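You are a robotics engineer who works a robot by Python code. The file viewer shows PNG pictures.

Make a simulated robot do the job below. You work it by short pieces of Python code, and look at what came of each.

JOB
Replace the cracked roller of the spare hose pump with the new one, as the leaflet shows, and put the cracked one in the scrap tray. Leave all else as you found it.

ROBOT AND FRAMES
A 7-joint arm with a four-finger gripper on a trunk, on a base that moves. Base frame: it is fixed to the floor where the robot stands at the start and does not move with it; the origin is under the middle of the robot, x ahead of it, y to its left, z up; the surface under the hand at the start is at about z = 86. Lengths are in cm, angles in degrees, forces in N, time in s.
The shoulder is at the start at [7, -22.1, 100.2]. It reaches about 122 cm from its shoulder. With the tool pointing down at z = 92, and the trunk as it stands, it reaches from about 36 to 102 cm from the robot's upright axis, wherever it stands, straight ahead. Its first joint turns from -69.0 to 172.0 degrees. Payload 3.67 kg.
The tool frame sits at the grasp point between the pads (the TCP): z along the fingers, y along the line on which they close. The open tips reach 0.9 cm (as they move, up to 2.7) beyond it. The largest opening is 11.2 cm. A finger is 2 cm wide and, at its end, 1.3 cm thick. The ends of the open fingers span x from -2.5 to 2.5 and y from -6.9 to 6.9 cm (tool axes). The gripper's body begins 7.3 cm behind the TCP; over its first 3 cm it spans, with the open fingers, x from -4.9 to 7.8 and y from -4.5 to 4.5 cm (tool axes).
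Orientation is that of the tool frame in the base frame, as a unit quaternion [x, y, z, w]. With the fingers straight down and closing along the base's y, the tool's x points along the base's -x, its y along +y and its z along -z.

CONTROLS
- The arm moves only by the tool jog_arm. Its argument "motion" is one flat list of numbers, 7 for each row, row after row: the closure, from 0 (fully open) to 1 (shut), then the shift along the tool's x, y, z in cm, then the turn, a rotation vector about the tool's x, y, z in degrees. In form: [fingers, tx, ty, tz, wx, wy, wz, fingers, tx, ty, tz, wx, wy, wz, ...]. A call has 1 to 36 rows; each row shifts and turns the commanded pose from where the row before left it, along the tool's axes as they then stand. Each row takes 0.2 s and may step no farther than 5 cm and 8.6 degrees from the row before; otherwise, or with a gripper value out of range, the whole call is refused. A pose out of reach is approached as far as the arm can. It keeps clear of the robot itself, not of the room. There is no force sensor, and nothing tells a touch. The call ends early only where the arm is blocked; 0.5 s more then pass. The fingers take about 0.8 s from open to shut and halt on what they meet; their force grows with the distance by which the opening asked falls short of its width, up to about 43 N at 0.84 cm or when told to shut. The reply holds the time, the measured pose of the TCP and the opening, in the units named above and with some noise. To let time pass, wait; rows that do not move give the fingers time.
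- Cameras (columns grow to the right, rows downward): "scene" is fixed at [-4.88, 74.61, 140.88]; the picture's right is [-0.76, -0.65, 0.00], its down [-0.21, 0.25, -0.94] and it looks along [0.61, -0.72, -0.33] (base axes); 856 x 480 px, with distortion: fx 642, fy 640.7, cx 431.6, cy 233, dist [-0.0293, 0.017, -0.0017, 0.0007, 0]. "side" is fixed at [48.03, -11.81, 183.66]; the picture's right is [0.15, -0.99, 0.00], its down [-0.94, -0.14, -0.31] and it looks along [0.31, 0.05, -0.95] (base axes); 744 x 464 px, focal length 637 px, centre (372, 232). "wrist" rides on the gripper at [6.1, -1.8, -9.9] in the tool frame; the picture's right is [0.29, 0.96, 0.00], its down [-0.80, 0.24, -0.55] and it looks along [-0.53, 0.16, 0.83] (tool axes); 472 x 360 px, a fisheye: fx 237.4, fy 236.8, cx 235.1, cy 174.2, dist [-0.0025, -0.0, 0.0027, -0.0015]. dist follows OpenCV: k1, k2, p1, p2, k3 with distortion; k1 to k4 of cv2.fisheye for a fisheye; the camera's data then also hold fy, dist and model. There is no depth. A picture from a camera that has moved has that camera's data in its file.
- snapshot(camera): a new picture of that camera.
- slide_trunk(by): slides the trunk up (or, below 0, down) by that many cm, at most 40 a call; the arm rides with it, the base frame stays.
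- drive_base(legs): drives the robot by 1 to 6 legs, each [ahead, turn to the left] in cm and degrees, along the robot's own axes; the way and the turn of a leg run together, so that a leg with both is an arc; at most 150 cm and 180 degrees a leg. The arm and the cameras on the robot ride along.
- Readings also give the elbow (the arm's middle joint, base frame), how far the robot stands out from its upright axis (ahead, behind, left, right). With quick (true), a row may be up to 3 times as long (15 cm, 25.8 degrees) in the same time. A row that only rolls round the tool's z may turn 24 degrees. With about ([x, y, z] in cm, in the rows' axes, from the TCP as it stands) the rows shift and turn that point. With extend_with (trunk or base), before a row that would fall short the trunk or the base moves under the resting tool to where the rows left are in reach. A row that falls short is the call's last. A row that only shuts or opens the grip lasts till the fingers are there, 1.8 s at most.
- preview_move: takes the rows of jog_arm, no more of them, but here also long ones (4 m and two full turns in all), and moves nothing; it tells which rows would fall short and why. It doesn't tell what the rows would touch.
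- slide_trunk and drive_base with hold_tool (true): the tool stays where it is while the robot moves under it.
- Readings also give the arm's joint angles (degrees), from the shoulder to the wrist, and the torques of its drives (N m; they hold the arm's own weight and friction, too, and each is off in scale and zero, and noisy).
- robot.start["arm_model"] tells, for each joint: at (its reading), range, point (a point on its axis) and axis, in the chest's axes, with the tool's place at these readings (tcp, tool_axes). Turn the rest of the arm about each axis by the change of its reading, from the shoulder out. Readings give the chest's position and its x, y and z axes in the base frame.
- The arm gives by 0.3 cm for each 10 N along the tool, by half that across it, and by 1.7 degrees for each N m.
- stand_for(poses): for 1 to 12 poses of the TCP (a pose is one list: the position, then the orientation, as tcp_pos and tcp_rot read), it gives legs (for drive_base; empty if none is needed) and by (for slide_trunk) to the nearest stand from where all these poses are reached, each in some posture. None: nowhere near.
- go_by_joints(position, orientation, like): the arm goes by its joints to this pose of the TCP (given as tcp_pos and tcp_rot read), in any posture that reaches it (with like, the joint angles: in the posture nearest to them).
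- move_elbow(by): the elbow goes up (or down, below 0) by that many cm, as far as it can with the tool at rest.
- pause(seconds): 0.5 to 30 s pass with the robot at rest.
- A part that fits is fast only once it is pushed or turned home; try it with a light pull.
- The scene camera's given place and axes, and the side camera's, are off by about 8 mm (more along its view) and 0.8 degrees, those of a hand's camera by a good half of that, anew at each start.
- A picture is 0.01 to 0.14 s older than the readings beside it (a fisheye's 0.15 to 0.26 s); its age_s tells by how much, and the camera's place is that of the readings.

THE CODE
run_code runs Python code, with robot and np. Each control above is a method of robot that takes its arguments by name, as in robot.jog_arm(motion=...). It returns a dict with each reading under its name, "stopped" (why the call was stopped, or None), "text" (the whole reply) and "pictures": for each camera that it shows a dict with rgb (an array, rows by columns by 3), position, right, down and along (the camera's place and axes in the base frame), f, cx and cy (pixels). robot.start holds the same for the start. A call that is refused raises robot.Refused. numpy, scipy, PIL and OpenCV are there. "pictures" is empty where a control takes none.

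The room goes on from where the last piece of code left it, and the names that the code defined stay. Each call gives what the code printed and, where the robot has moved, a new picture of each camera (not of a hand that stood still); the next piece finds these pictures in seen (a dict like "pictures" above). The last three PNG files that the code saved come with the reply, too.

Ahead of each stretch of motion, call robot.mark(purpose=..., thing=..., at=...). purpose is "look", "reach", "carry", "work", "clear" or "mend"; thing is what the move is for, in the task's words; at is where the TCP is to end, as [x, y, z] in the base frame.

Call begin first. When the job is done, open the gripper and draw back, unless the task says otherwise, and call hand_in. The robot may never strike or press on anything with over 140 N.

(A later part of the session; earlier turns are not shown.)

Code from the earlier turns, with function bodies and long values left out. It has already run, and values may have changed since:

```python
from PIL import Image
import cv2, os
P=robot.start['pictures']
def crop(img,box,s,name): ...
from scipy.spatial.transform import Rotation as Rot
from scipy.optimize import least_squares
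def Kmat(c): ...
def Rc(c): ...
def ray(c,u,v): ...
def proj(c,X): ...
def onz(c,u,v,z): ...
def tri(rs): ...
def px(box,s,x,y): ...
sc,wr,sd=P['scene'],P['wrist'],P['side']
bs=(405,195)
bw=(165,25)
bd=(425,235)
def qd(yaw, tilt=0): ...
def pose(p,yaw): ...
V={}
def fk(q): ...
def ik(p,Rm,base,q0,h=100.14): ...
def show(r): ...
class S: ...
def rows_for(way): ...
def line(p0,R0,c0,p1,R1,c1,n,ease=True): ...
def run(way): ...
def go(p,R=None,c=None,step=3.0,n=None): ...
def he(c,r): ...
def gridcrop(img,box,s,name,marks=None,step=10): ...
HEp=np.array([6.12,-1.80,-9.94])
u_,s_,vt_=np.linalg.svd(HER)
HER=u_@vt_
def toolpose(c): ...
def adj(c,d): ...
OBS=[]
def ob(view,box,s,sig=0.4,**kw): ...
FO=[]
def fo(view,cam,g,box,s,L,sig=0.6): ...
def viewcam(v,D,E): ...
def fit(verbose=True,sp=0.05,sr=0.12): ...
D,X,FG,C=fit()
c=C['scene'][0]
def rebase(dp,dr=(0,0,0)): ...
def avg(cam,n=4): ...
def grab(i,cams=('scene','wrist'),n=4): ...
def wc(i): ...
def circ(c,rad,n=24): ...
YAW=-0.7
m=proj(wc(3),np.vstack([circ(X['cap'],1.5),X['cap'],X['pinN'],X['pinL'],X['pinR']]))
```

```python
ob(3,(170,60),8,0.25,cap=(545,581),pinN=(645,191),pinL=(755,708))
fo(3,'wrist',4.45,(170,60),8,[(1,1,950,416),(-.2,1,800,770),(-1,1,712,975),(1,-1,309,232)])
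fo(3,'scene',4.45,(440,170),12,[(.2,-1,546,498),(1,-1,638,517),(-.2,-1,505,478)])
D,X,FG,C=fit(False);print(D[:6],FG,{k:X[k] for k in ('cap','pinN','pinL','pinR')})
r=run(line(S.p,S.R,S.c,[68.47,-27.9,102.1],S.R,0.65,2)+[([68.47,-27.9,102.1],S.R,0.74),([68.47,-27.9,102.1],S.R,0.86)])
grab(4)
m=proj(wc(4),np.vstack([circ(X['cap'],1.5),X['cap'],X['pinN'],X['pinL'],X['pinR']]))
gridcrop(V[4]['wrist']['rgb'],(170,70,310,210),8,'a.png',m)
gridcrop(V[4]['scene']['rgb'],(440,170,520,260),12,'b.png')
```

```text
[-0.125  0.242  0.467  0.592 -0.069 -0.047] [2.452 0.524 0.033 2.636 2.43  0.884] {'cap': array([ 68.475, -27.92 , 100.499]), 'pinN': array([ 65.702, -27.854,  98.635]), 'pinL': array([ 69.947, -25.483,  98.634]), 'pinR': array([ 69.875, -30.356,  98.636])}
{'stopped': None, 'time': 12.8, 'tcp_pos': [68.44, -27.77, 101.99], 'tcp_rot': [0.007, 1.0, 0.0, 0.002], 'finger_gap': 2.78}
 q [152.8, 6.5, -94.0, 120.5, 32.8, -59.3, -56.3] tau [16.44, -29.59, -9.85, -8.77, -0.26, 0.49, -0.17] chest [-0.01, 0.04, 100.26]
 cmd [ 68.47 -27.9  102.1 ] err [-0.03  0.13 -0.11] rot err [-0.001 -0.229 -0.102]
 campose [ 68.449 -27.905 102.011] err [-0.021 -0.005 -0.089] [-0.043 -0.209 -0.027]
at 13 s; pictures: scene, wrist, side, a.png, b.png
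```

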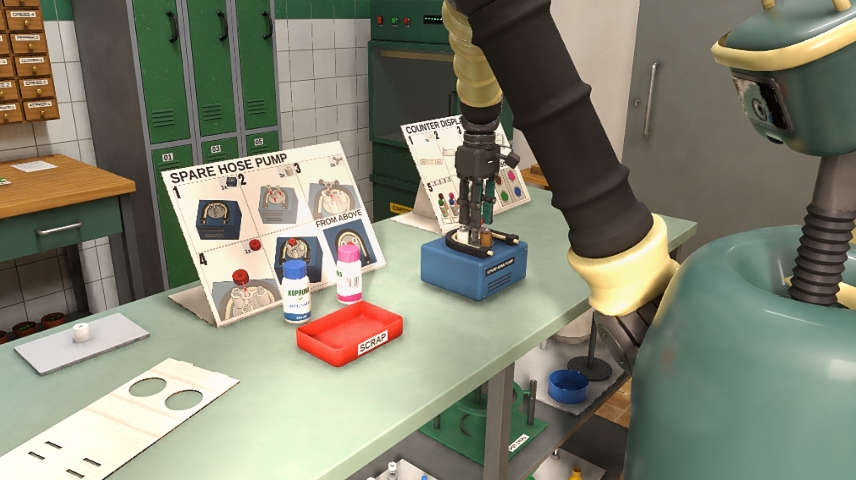

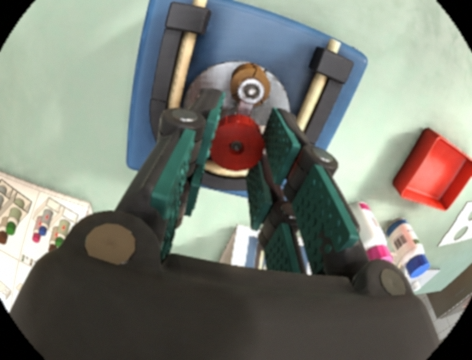

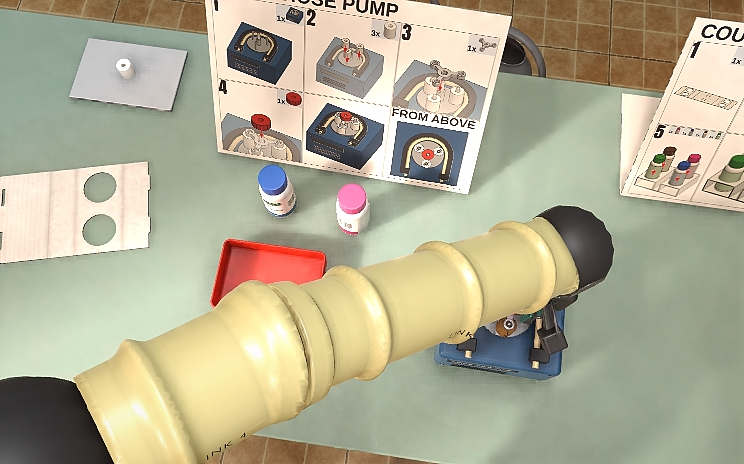

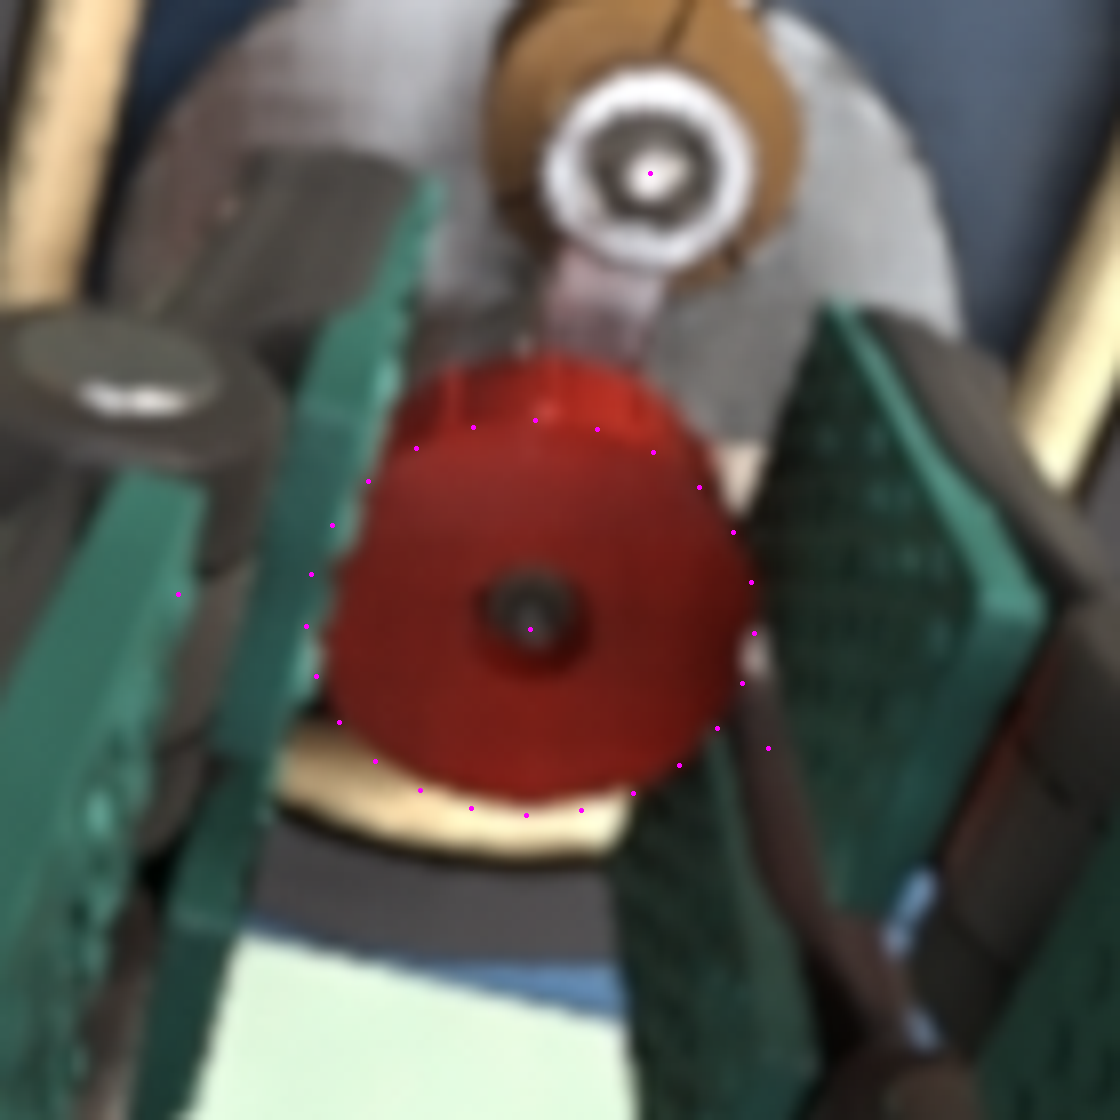

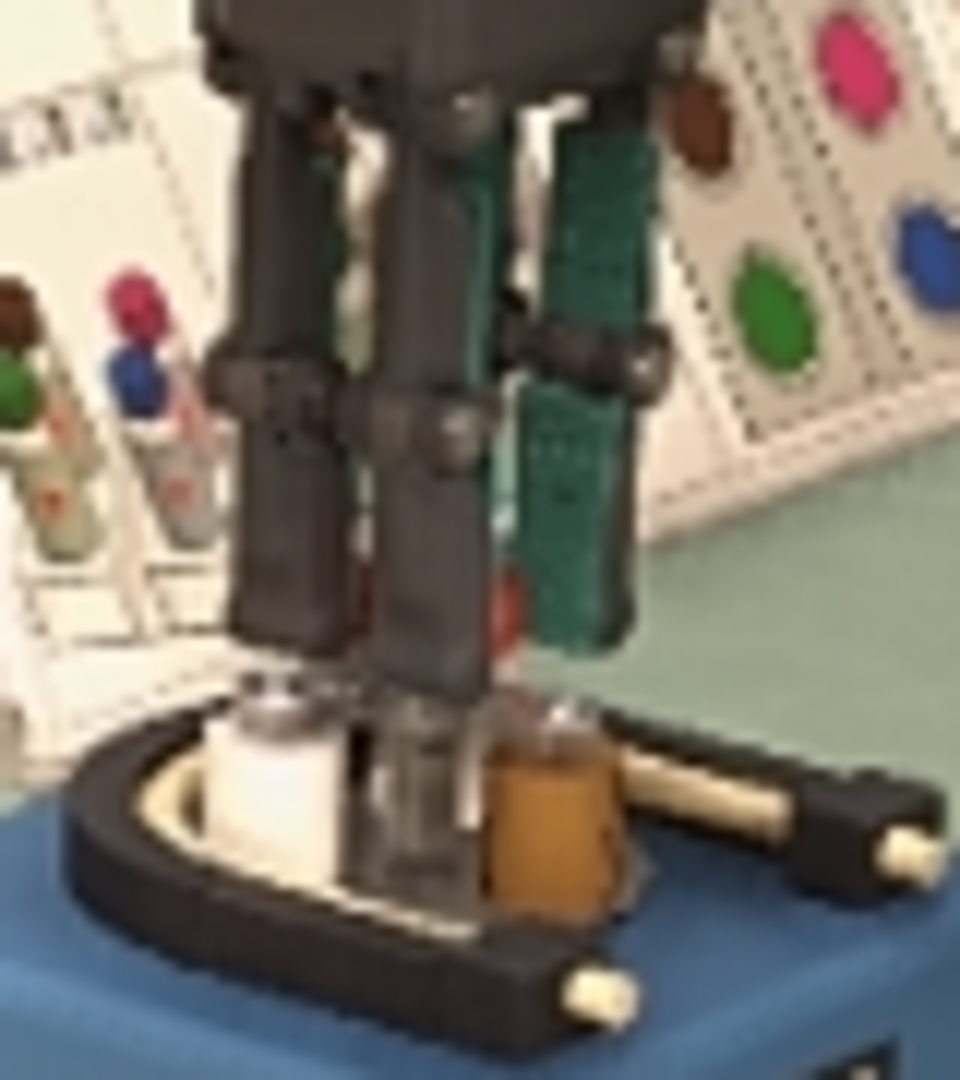

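```python
G={'cap':(S.p.copy(),S.R,toolpose(V[4]['wrist']))}
robot.mark(purpose='work',thing='red cap',at=[68.47,-27.9,102.8])
r=go([68.47,-27.9,102.8],n=3)
grab(5)
m=proj(wc(5),np.vstack([circ(X['cap'],1.5),X['cap'],X['pinN'],X['pinL'],X['pinR']]))
gridcrop(V[5]['wrist']['rgb'],(170,70,310,210),8,'a.png',m)
gridcrop(V[5]['scene']['rgb'],(410,170,540,310),8,'b.png')
```

```text
{'stopped': None, 'time': 13.6, 'tcp_pos': [68.45, -27.77, 101.99], 'tcp_rot': [0.007, 1.0, 0.0, 0.002], 'finger_gap': 2.78}
 q [152.8, 6.4, -94.0, 120.5, 32.6, -59.4, -56.1] tau [17.95, -41.41, -13.47, -14.48, 0.18, 0.43, -0.04] chest [0.03, -0.08, 100.17]
 cmd [ 68.47 -27.9  102.8 ] err [-0.02  0.13 -0.81] rot err [-0.001 -0.229 -0.102]
 campose [ 68.454 -27.902 102.013] err [-0.016 -0.002 -0.787] [-0.019 -0.124 -0.033]
at 14 s; pictures: scene, wrist, side, a.png, b.png
```

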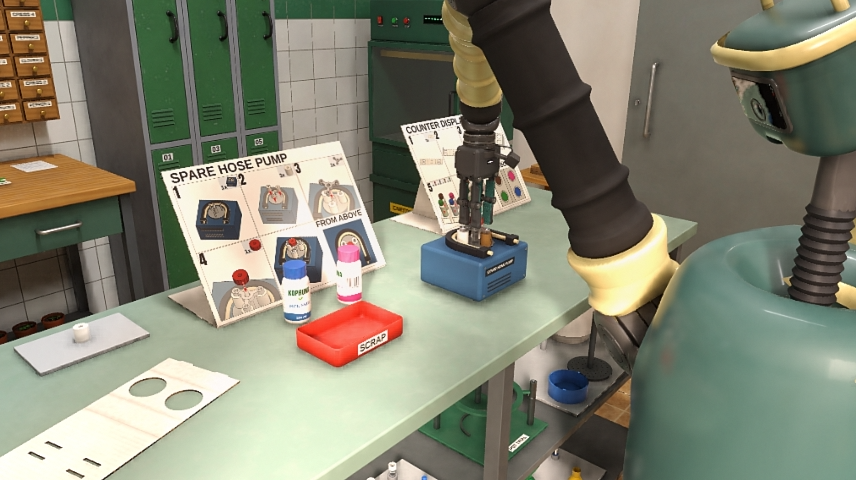

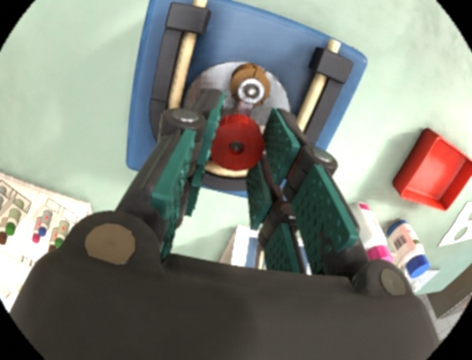

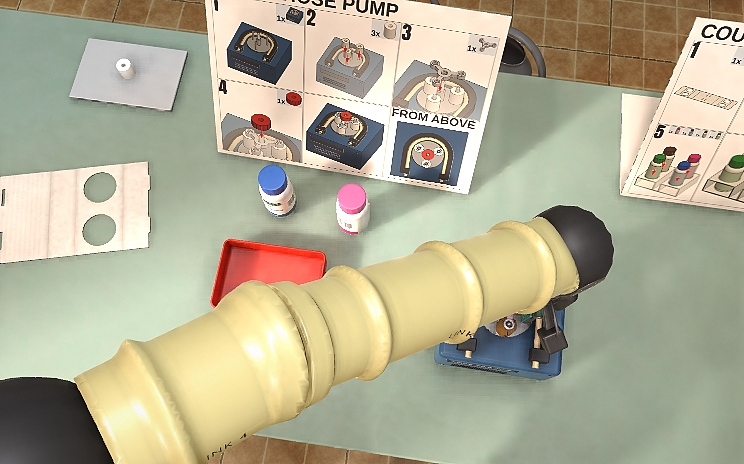

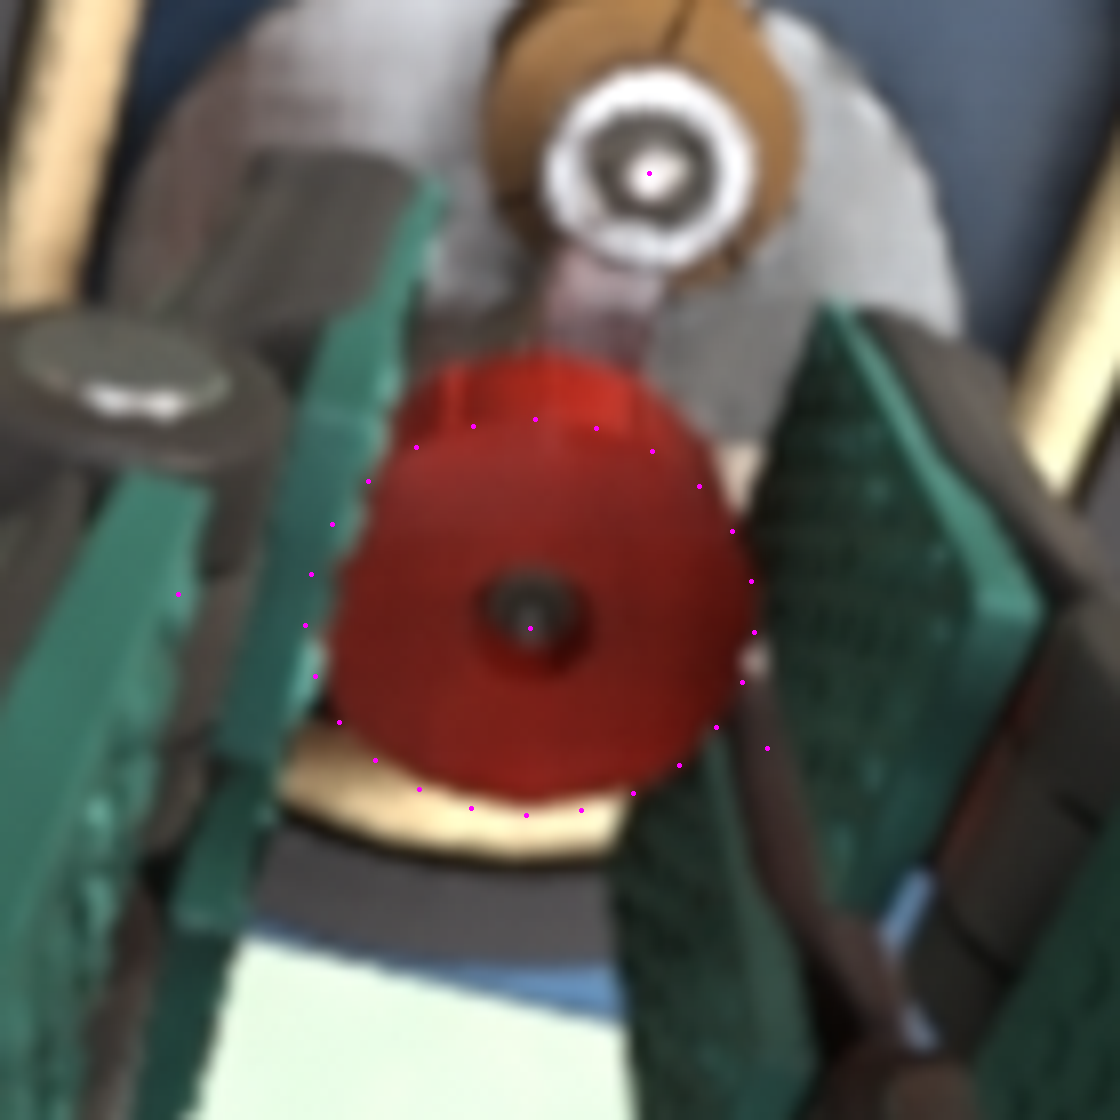

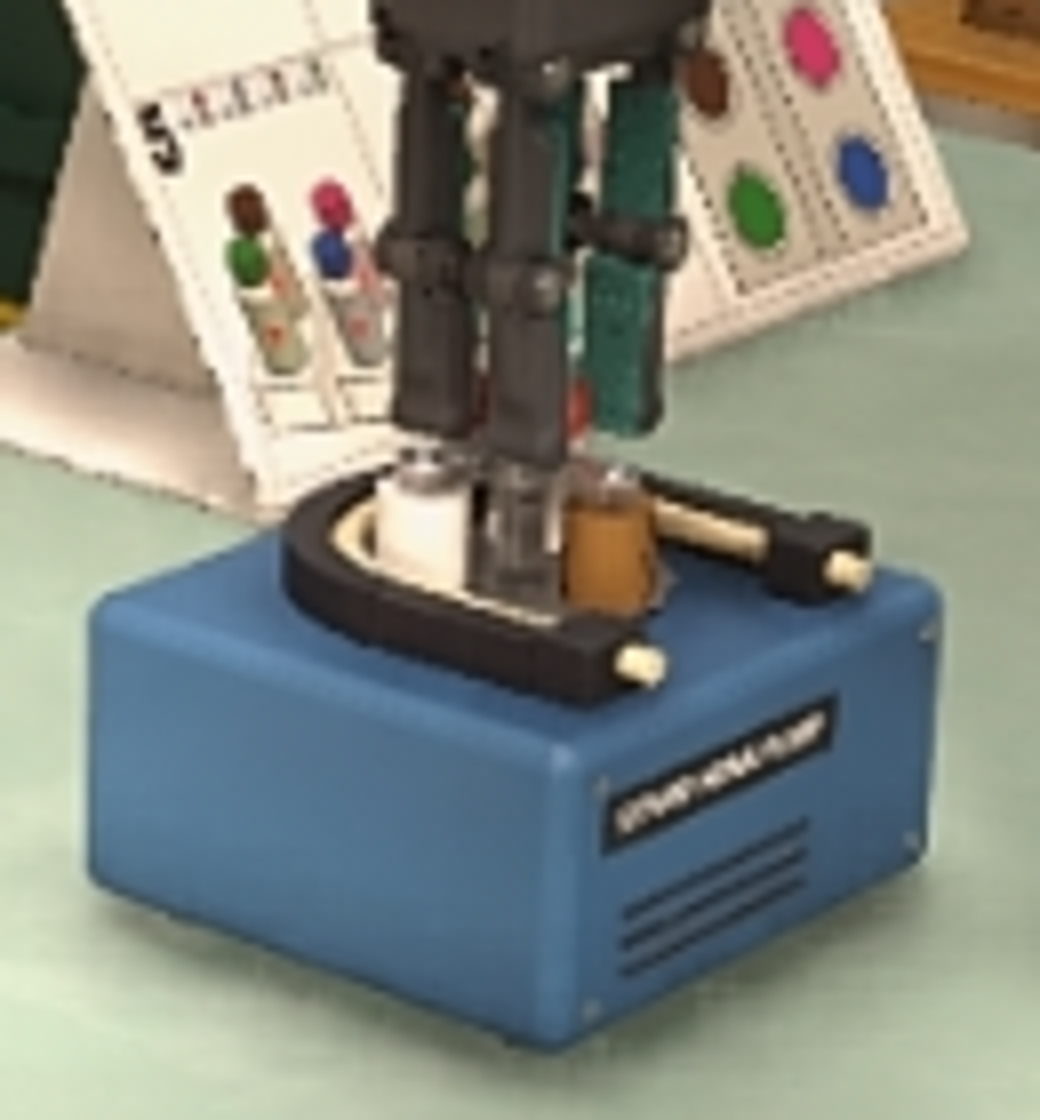

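```python
sdA=avg('side',10);scA=avg('scene',10)
gridcrop(sdA['rgb'],(212,72,312,168),12,'a.png')
gridcrop(scA['rgb'],(192,228,292,330),12,'b.png')
def jac(r):
    q=np.array(r['joint angles'],float);A=np.array(r['chest axes']).T;p0,R0_,_=fk(q);J=np.zeros((6,7))
    for i in range(7):
        d=np.zeros(7);d[i]=0.01;p,R,_=fk(q+d)
        J[:3,i]=A@(p-p0)/100/np.radians(0.01);J[3:,i]=A@Rot.from_matrix(R@R0_.T).as_rotvec()/np.radians(0.01)
    return J
def wrench(r,r0):
    dt=np.array(r['joint torques'])-r0['joint torques'];w=np.array([1,1,1,1,3,3,5.])
    return np.linalg.lstsq(jac(r).T*w[:,None],dt*w,rcond=None)[0]
print(wrench(V[4]['r'],V[3]['r']),wrench(V[5]['r'],V[3]['r']))
gridcrop(sdA['rgb'],(300,85,490,195),7,'c.png')
```

```text
[-4.008  0.057  2.873 -0.436 -1.042  0.128] [-9.466  7.191 23.092 -1.722 -2.573 -0.002]
at 14 s; pictures: a.png, b.png, c.png
```

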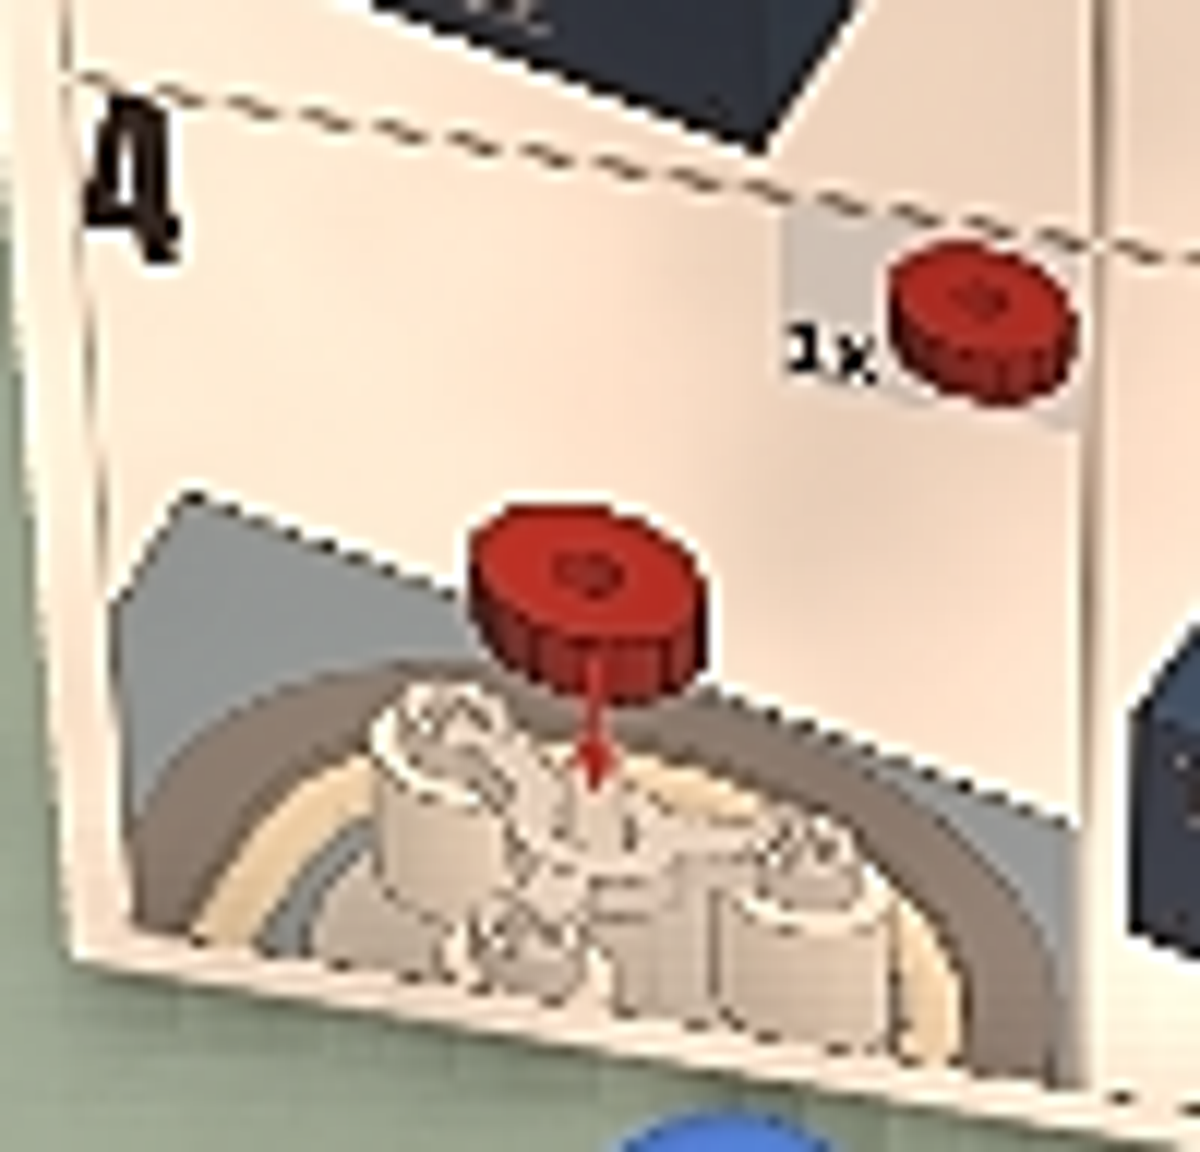

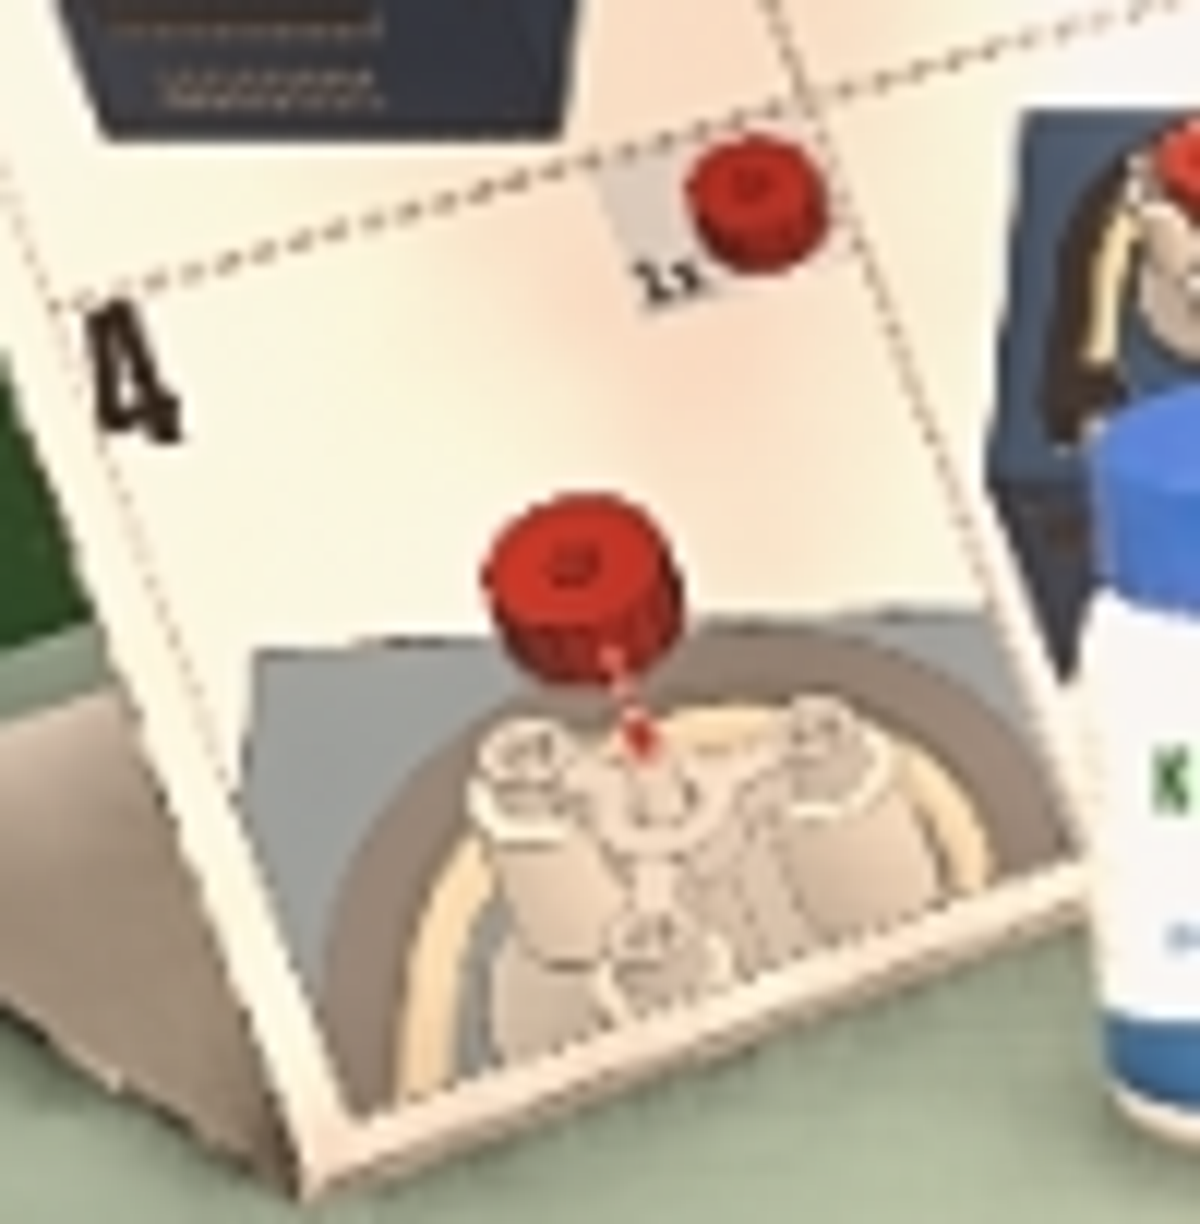

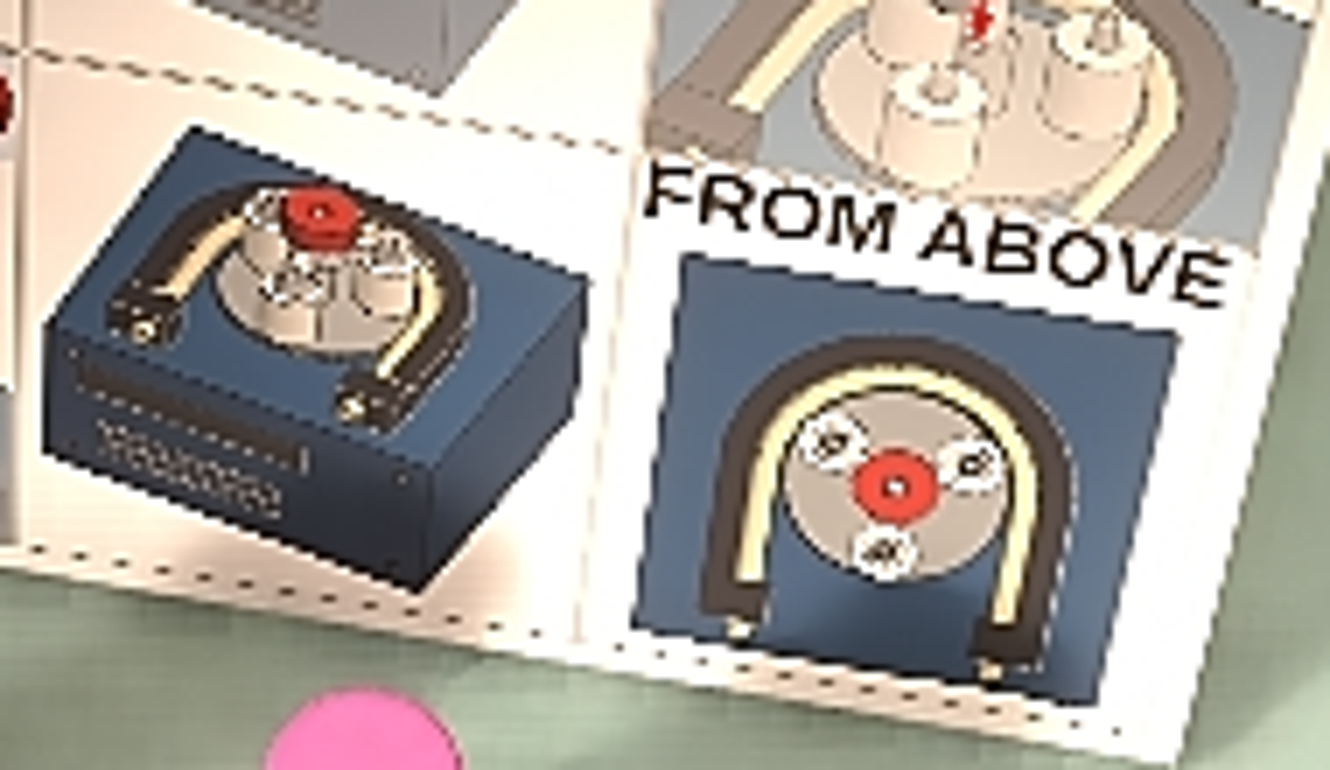

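```python
robot.mark(purpose='work',thing='red cap',at=[68.47,-27.9,102.25])
r=run([([68.47,-27.9,102.25],qd(YAW),0.86),([68.47,-27.9,102.25],qd(YAW+4),0.86),([68.47,-27.9,102.25],qd(YAW+10),0.86)])
print(wrench(r,V[3]['r']))
grab(6)
m=proj(wc(6),np.vstack([circ(X['cap'],1.5),X['cap'],X['pinN'],X['pinL'],X['pinR'],X['bLo'],X['bRo']]))
gridcrop(V[6]['wrist']['rgb'],(170,70,310,210),8,'a.png',m)
gridcrop(V[6]['scene']['rgb'],(410,170,540,310),8,'b.png')
```

```text
{'stopped': None, 'time': 14.6, 'tcp_pos': [68.45, -27.76, 101.99], 'tcp_rot': [-0.077, 0.997, 0.0, 0.001], 'finger_gap': 2.78}
 q [155.2, 6.4, -92.6, 120.4, 30.0, -58.1, -63.1] tau [15.82, -33.12, -8.12, -10.56, 0.25, 0.58, -0.08] chest [0.08, -0.03, 100.32]
 cmd [ 68.47 -27.9  102.25] err [-0.02  0.14 -0.26] rot err [ 0.009 -0.114 -0.467]
[-2.555  6.117  6.062 -1.524 -1.236  0.037]
 campose [ 68.485 -27.975 102.05 ] err [ 0.015 -0.075 -0.2  ] [ 0.01  -0.098 -0.62 ]
at 15 s; pictures: scene, wrist, side, a.png, b.png
```

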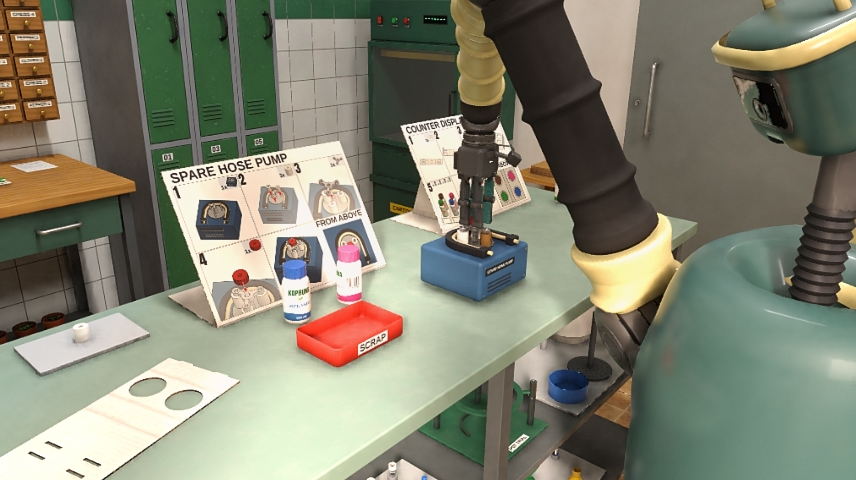

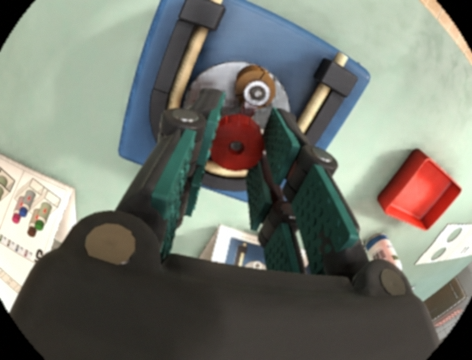

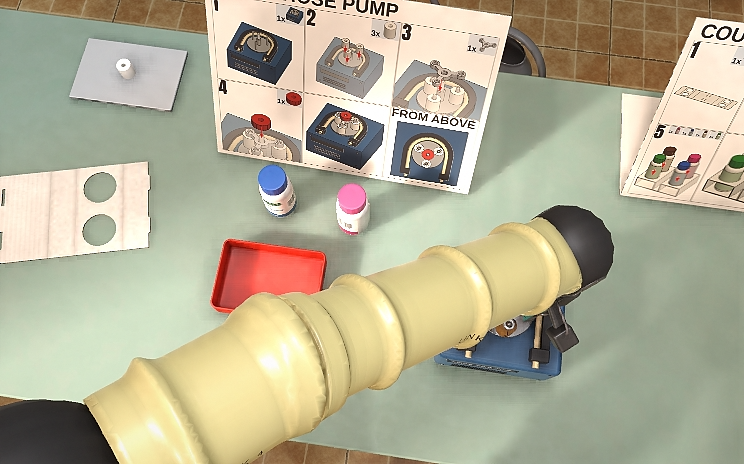

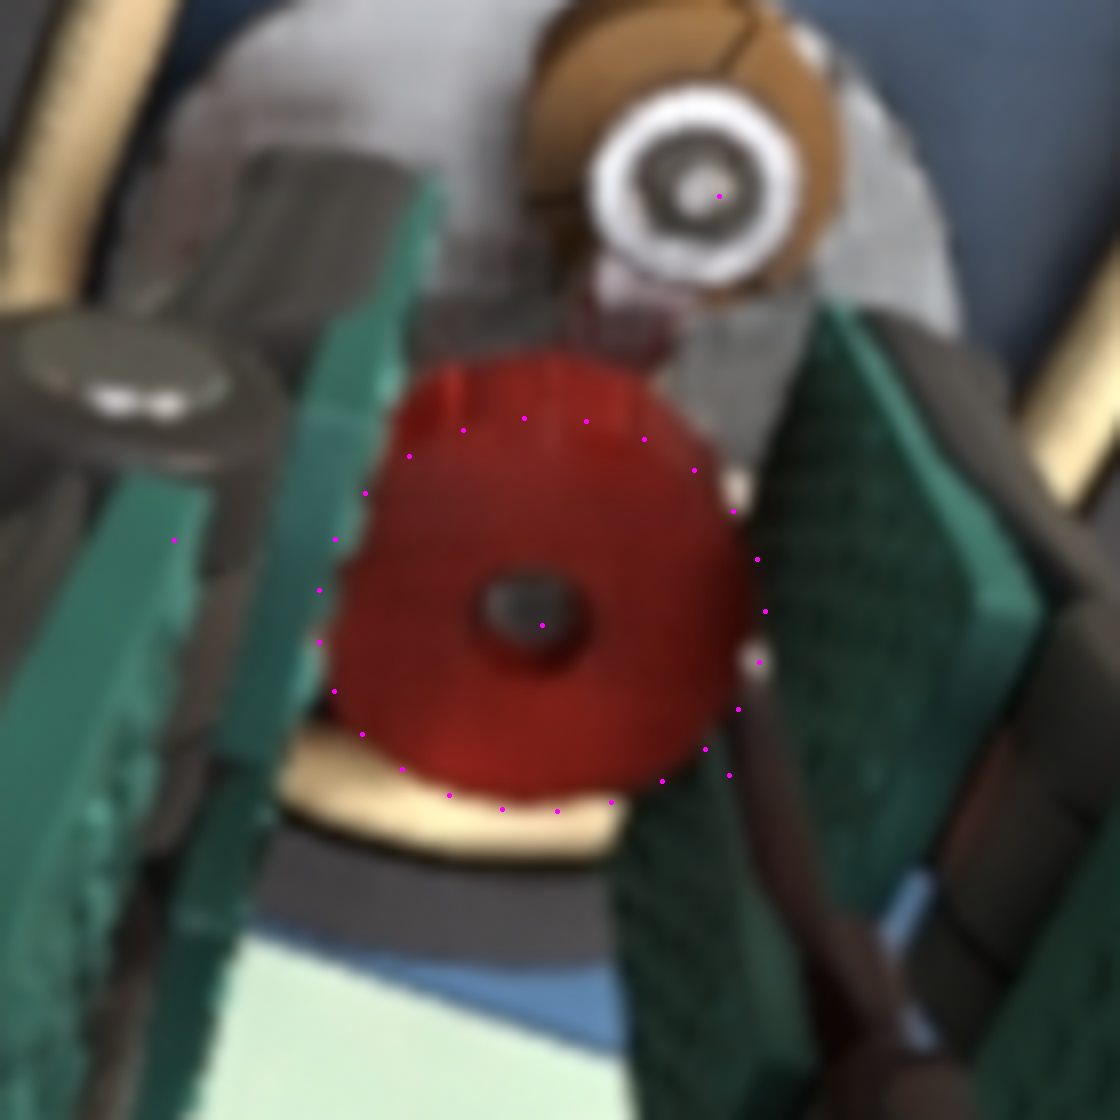

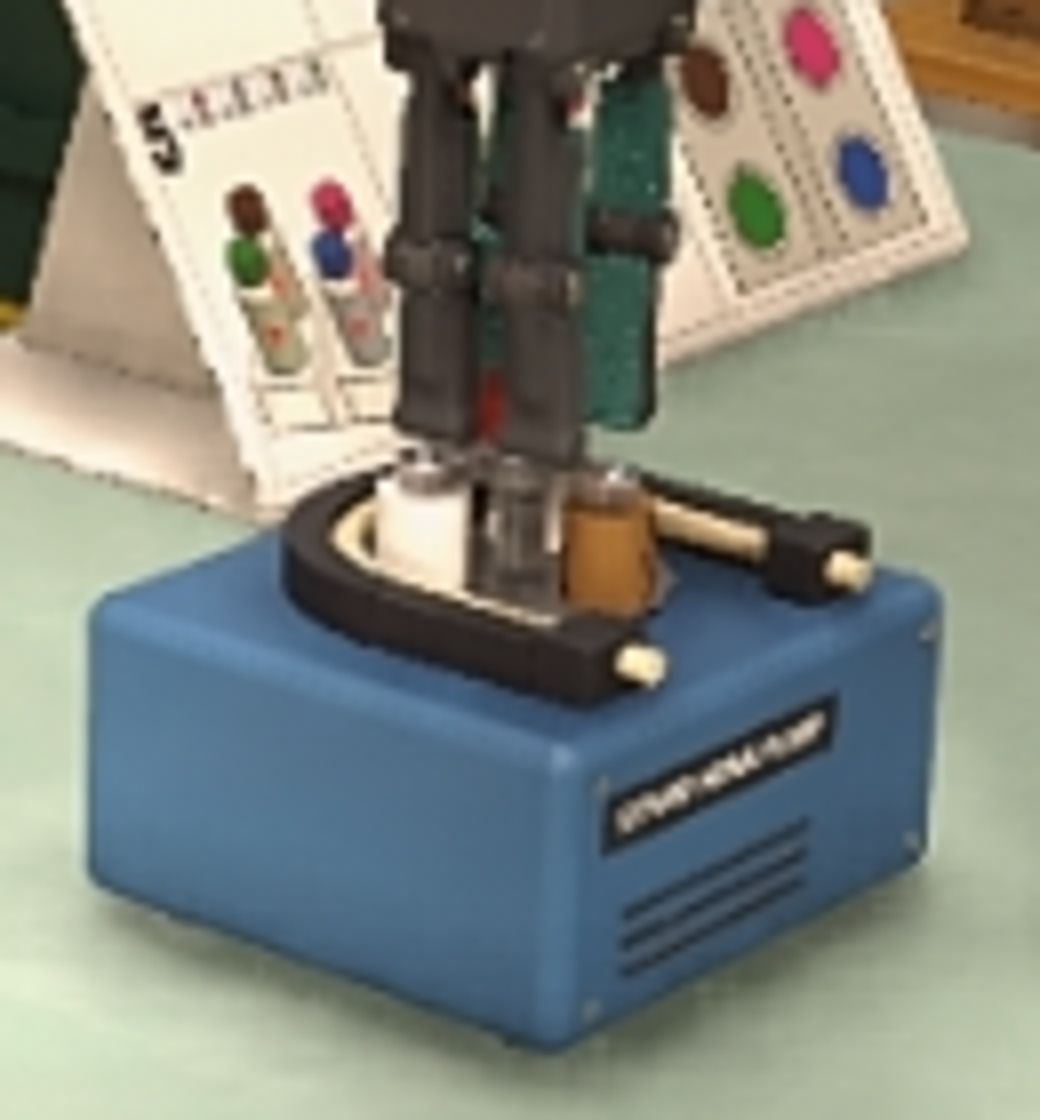

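```python
S.yaw=YAW+10
def turn(y1,z1=None,c=None,step=15):
    n=int(np.ceil(abs(y1-S.yaw)/step));z0=S.p[2];z1=z0 if z1 is None else z1;c=S.c if c is None else c
    w=[([S.p[0],S.p[1],z0+(z1-z0)*i/n],qd(S.yaw+(y1-S.yaw)*i/n),c) for i in range(1,n+1)]
    S.yaw=y1;return w
robot.mark(purpose='work',thing='red cap',at=[68.47,-27.9,102.3])
r=run(turn(YAW+100,102.3,step=8))
print(wrench(r,V[3]['r']));print([l for l in r['text'].split('\n') if 'allow' in l])
grab(7)
gridcrop(V[7]['wrist']['rgb'],(170,70,310,210),8,'a.png')
gridcrop(V[7]['scene']['rgb'],(440,170,520,260),12,'b.png')
```

```text
{'stopped': None, 'time': 17.4, 'tcp_pos': [68.41, -27.73, 102.02], 'tcp_rot': [0.759, -0.651, 0.001, 0.001], 'finger_gap': 2.78}
 q [159.5, 6.3, -90.2, 120.4, 24.9, -56.0, -148.1] tau [12.55, -33.81, -6.44, -11.44, 0.18, 0.4, -0.06] chest [0.05, -0.06, 100.34]
 cmd [ 68.47 -27.9  102.3 ] err [-0.06  0.17 -0.28] rot err [-0.162 -0.013 -0.54 ]
[ 1.039 10.075  6.514 -2.539 -0.082 -0.059]
["joints allow a turn about the tool's z of: [360.0, -30.0]"]
 campose [ 68.533 -27.799 101.998] err [ 0.063  0.101 -0.302] [-0.102 -0.032 -0.424]
at 17 s; pictures: scene, wrist, side, a.png, b.png
```

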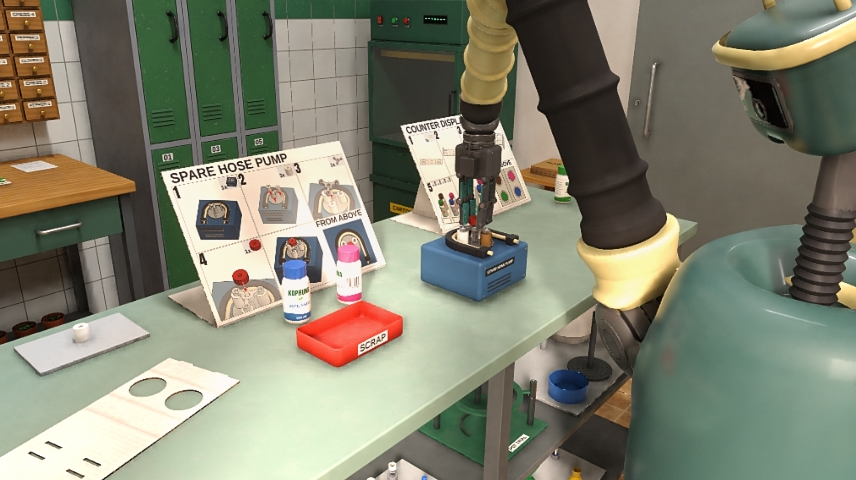

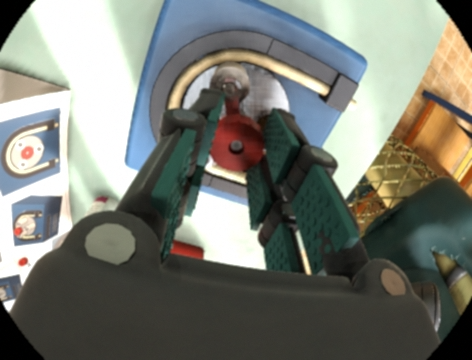

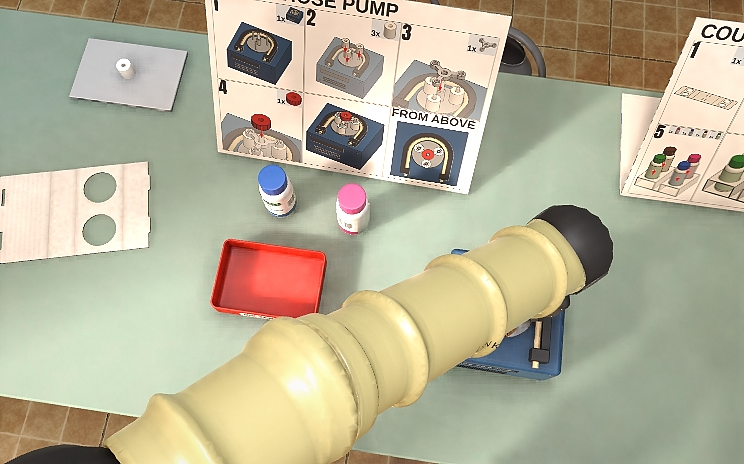

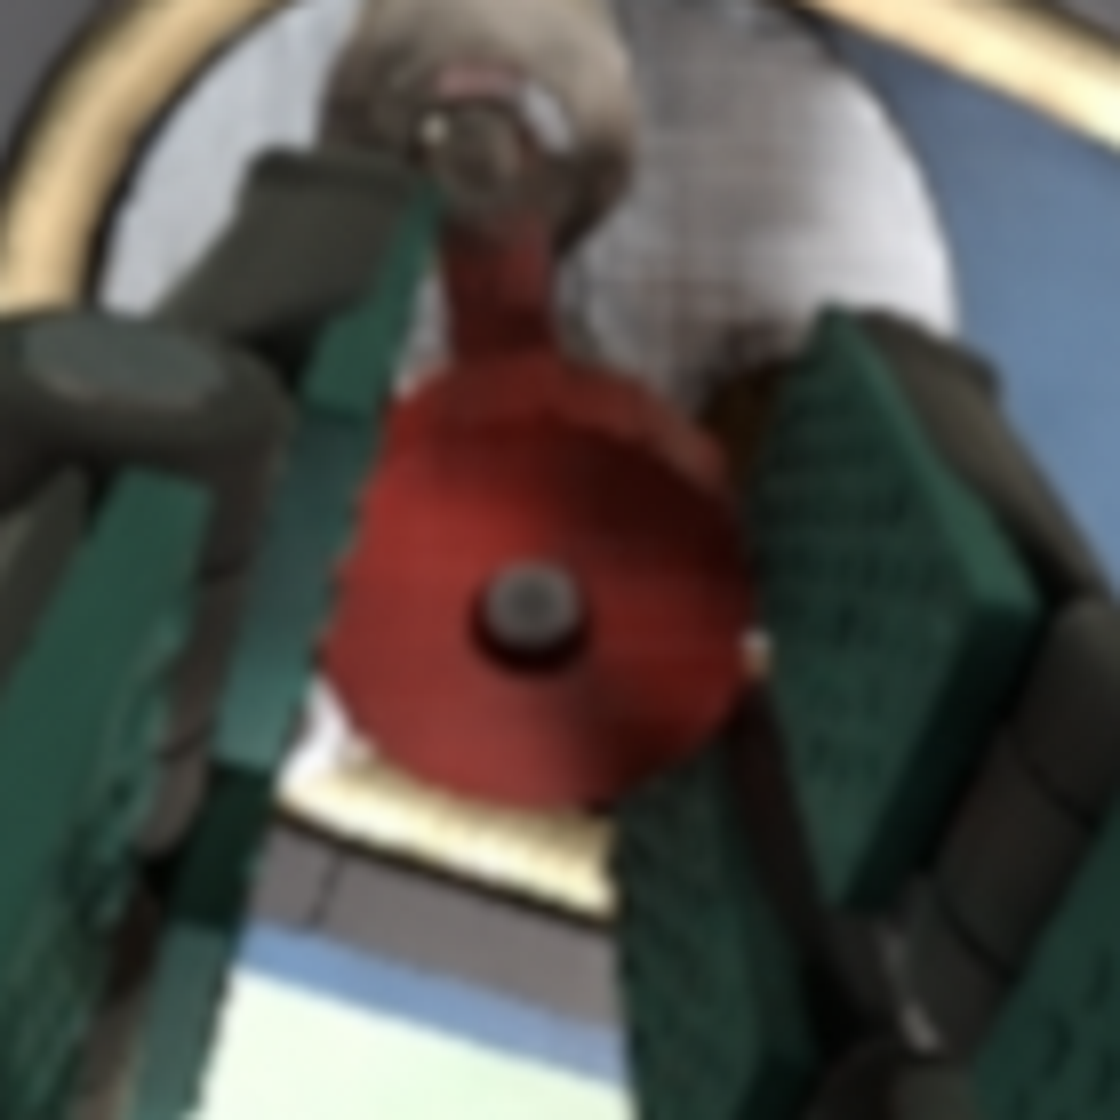

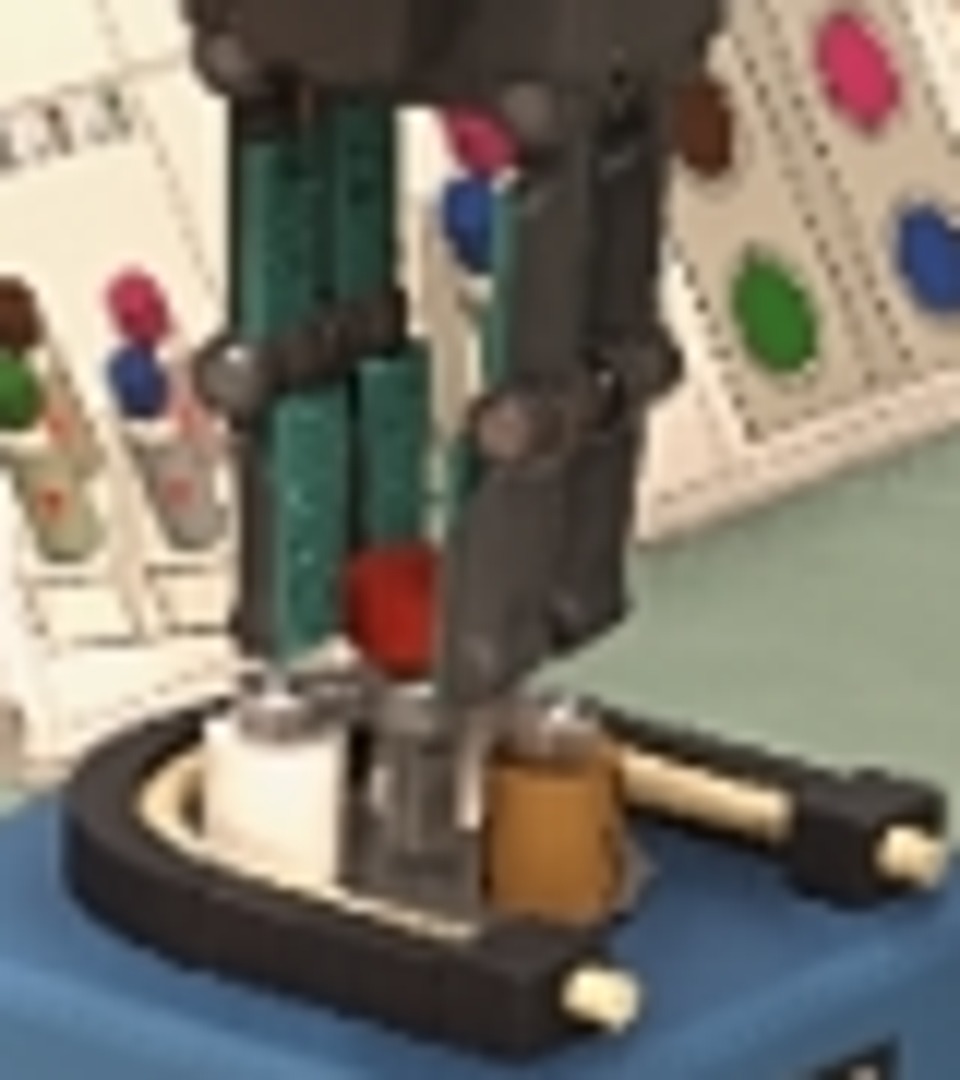

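```python
def shift(a,b,box):
    A=cv2.cvtColor(a,cv2.COLOR_RGB2GRAY).astype(np.float32);B=cv2.cvtColor(b,cv2.COLOR_RGB2GRAY).astype(np.float32)
    from scipy.ndimage import map_coordinates,gaussian_filter
    A=gaussian_filter(A,0.7);B=gaussian_filter(B,0.7)
    yy,xx=np.mgrid[box[1]:box[3],box[0]:box[2]]
    f=lambda p:(p[2]*map_coordinates(B,[yy+p[1],xx+p[0]],order=3)+p[3]-A[yy,xx]).ravel()
    return least_squares(f,[0.01,0.01,1,0],diff_step=None,x_scale=[1,1,1,50],jac='3-point',loss='soft_l1',f_scale=5).x
def shift(a,b,box):
    from scipy.ndimage import map_coordinates,gaussian_filter
    A=gaussian_filter(a.astype(float).mean(2),0.7);B=gaussian_filter(b.astype(float).mean(2),0.7)
    yy,xx=np.mgrid[box[1]:box[3],box[0]:box[2]]
    f=lambda p:(p[2]*map_coordinates(B,[yy+p[1],xx+p[0]],order=3)+p[3]-A[yy,xx]).ravel()
    return least_squares(f,[0.01,0.01,1,0],loss='soft_l1',f_scale=5).x
for v in (5,6,7):
    print(v,'ring',shift(V[4]['scene']['rgb'],V[v]['scene']['rgb'],(466,120,494,142)),'pump',shift(V[4]['scene']['rgb'],V[v]['scene']['rgb'],(418,255,530,303)))
for v in (0,3,7):
    im=V[v]['scene']['rgb'].astype(float);print(v,(im[220:230,472:475,0]-im[220:230,472:475,1]).mean(1).round(0))
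ims=[Image.fromarray(V[v]['wrist']['rgb']).crop((222,132,252,162)).resize((450,450),Image.BICUBIC) for v in (4,6,7)]
o=Image.new('RGB',(1350,450));[o.paste(i,(450*k,0)) for k,i in enumerate(ims)];o.point(lambda x:min(255,x*2)).save('a.png')
ims=[Image.fromarray(V[v]['scene']['rgb']).crop((455,110,505,160)).resize((450,450),Image.BICUBIC) for v in (4,6,7)]
o=Image.new('RGB',(1350,450));[o.paste(i,(450*k,0)) for k,i in enumerate(ims)];o.save('b.png')
```

```text
5 ring [-0.062 -0.039  0.996  0.318] pump [ 0.006 -0.004  0.99   1.446]
6 ring [-0.025 -0.073  0.937  1.54 ] pump [-0.006  0.002  0.986  2.164]
7 ring [-0.221 -0.165  0.905  1.983] pump [-0.02   0.007  0.981  3.285]
0 [149. 150. 150. 144. 126.  90.  50.  26.  18.  17.]
3 [129. 147. 151. 147. 129.  93.  53.  28.  19.  18.]
7 [111. 115. 116. 111.  95.  63.  33.  17.  13.  13.]
at 17 s; pictures: a.png, b.png
```

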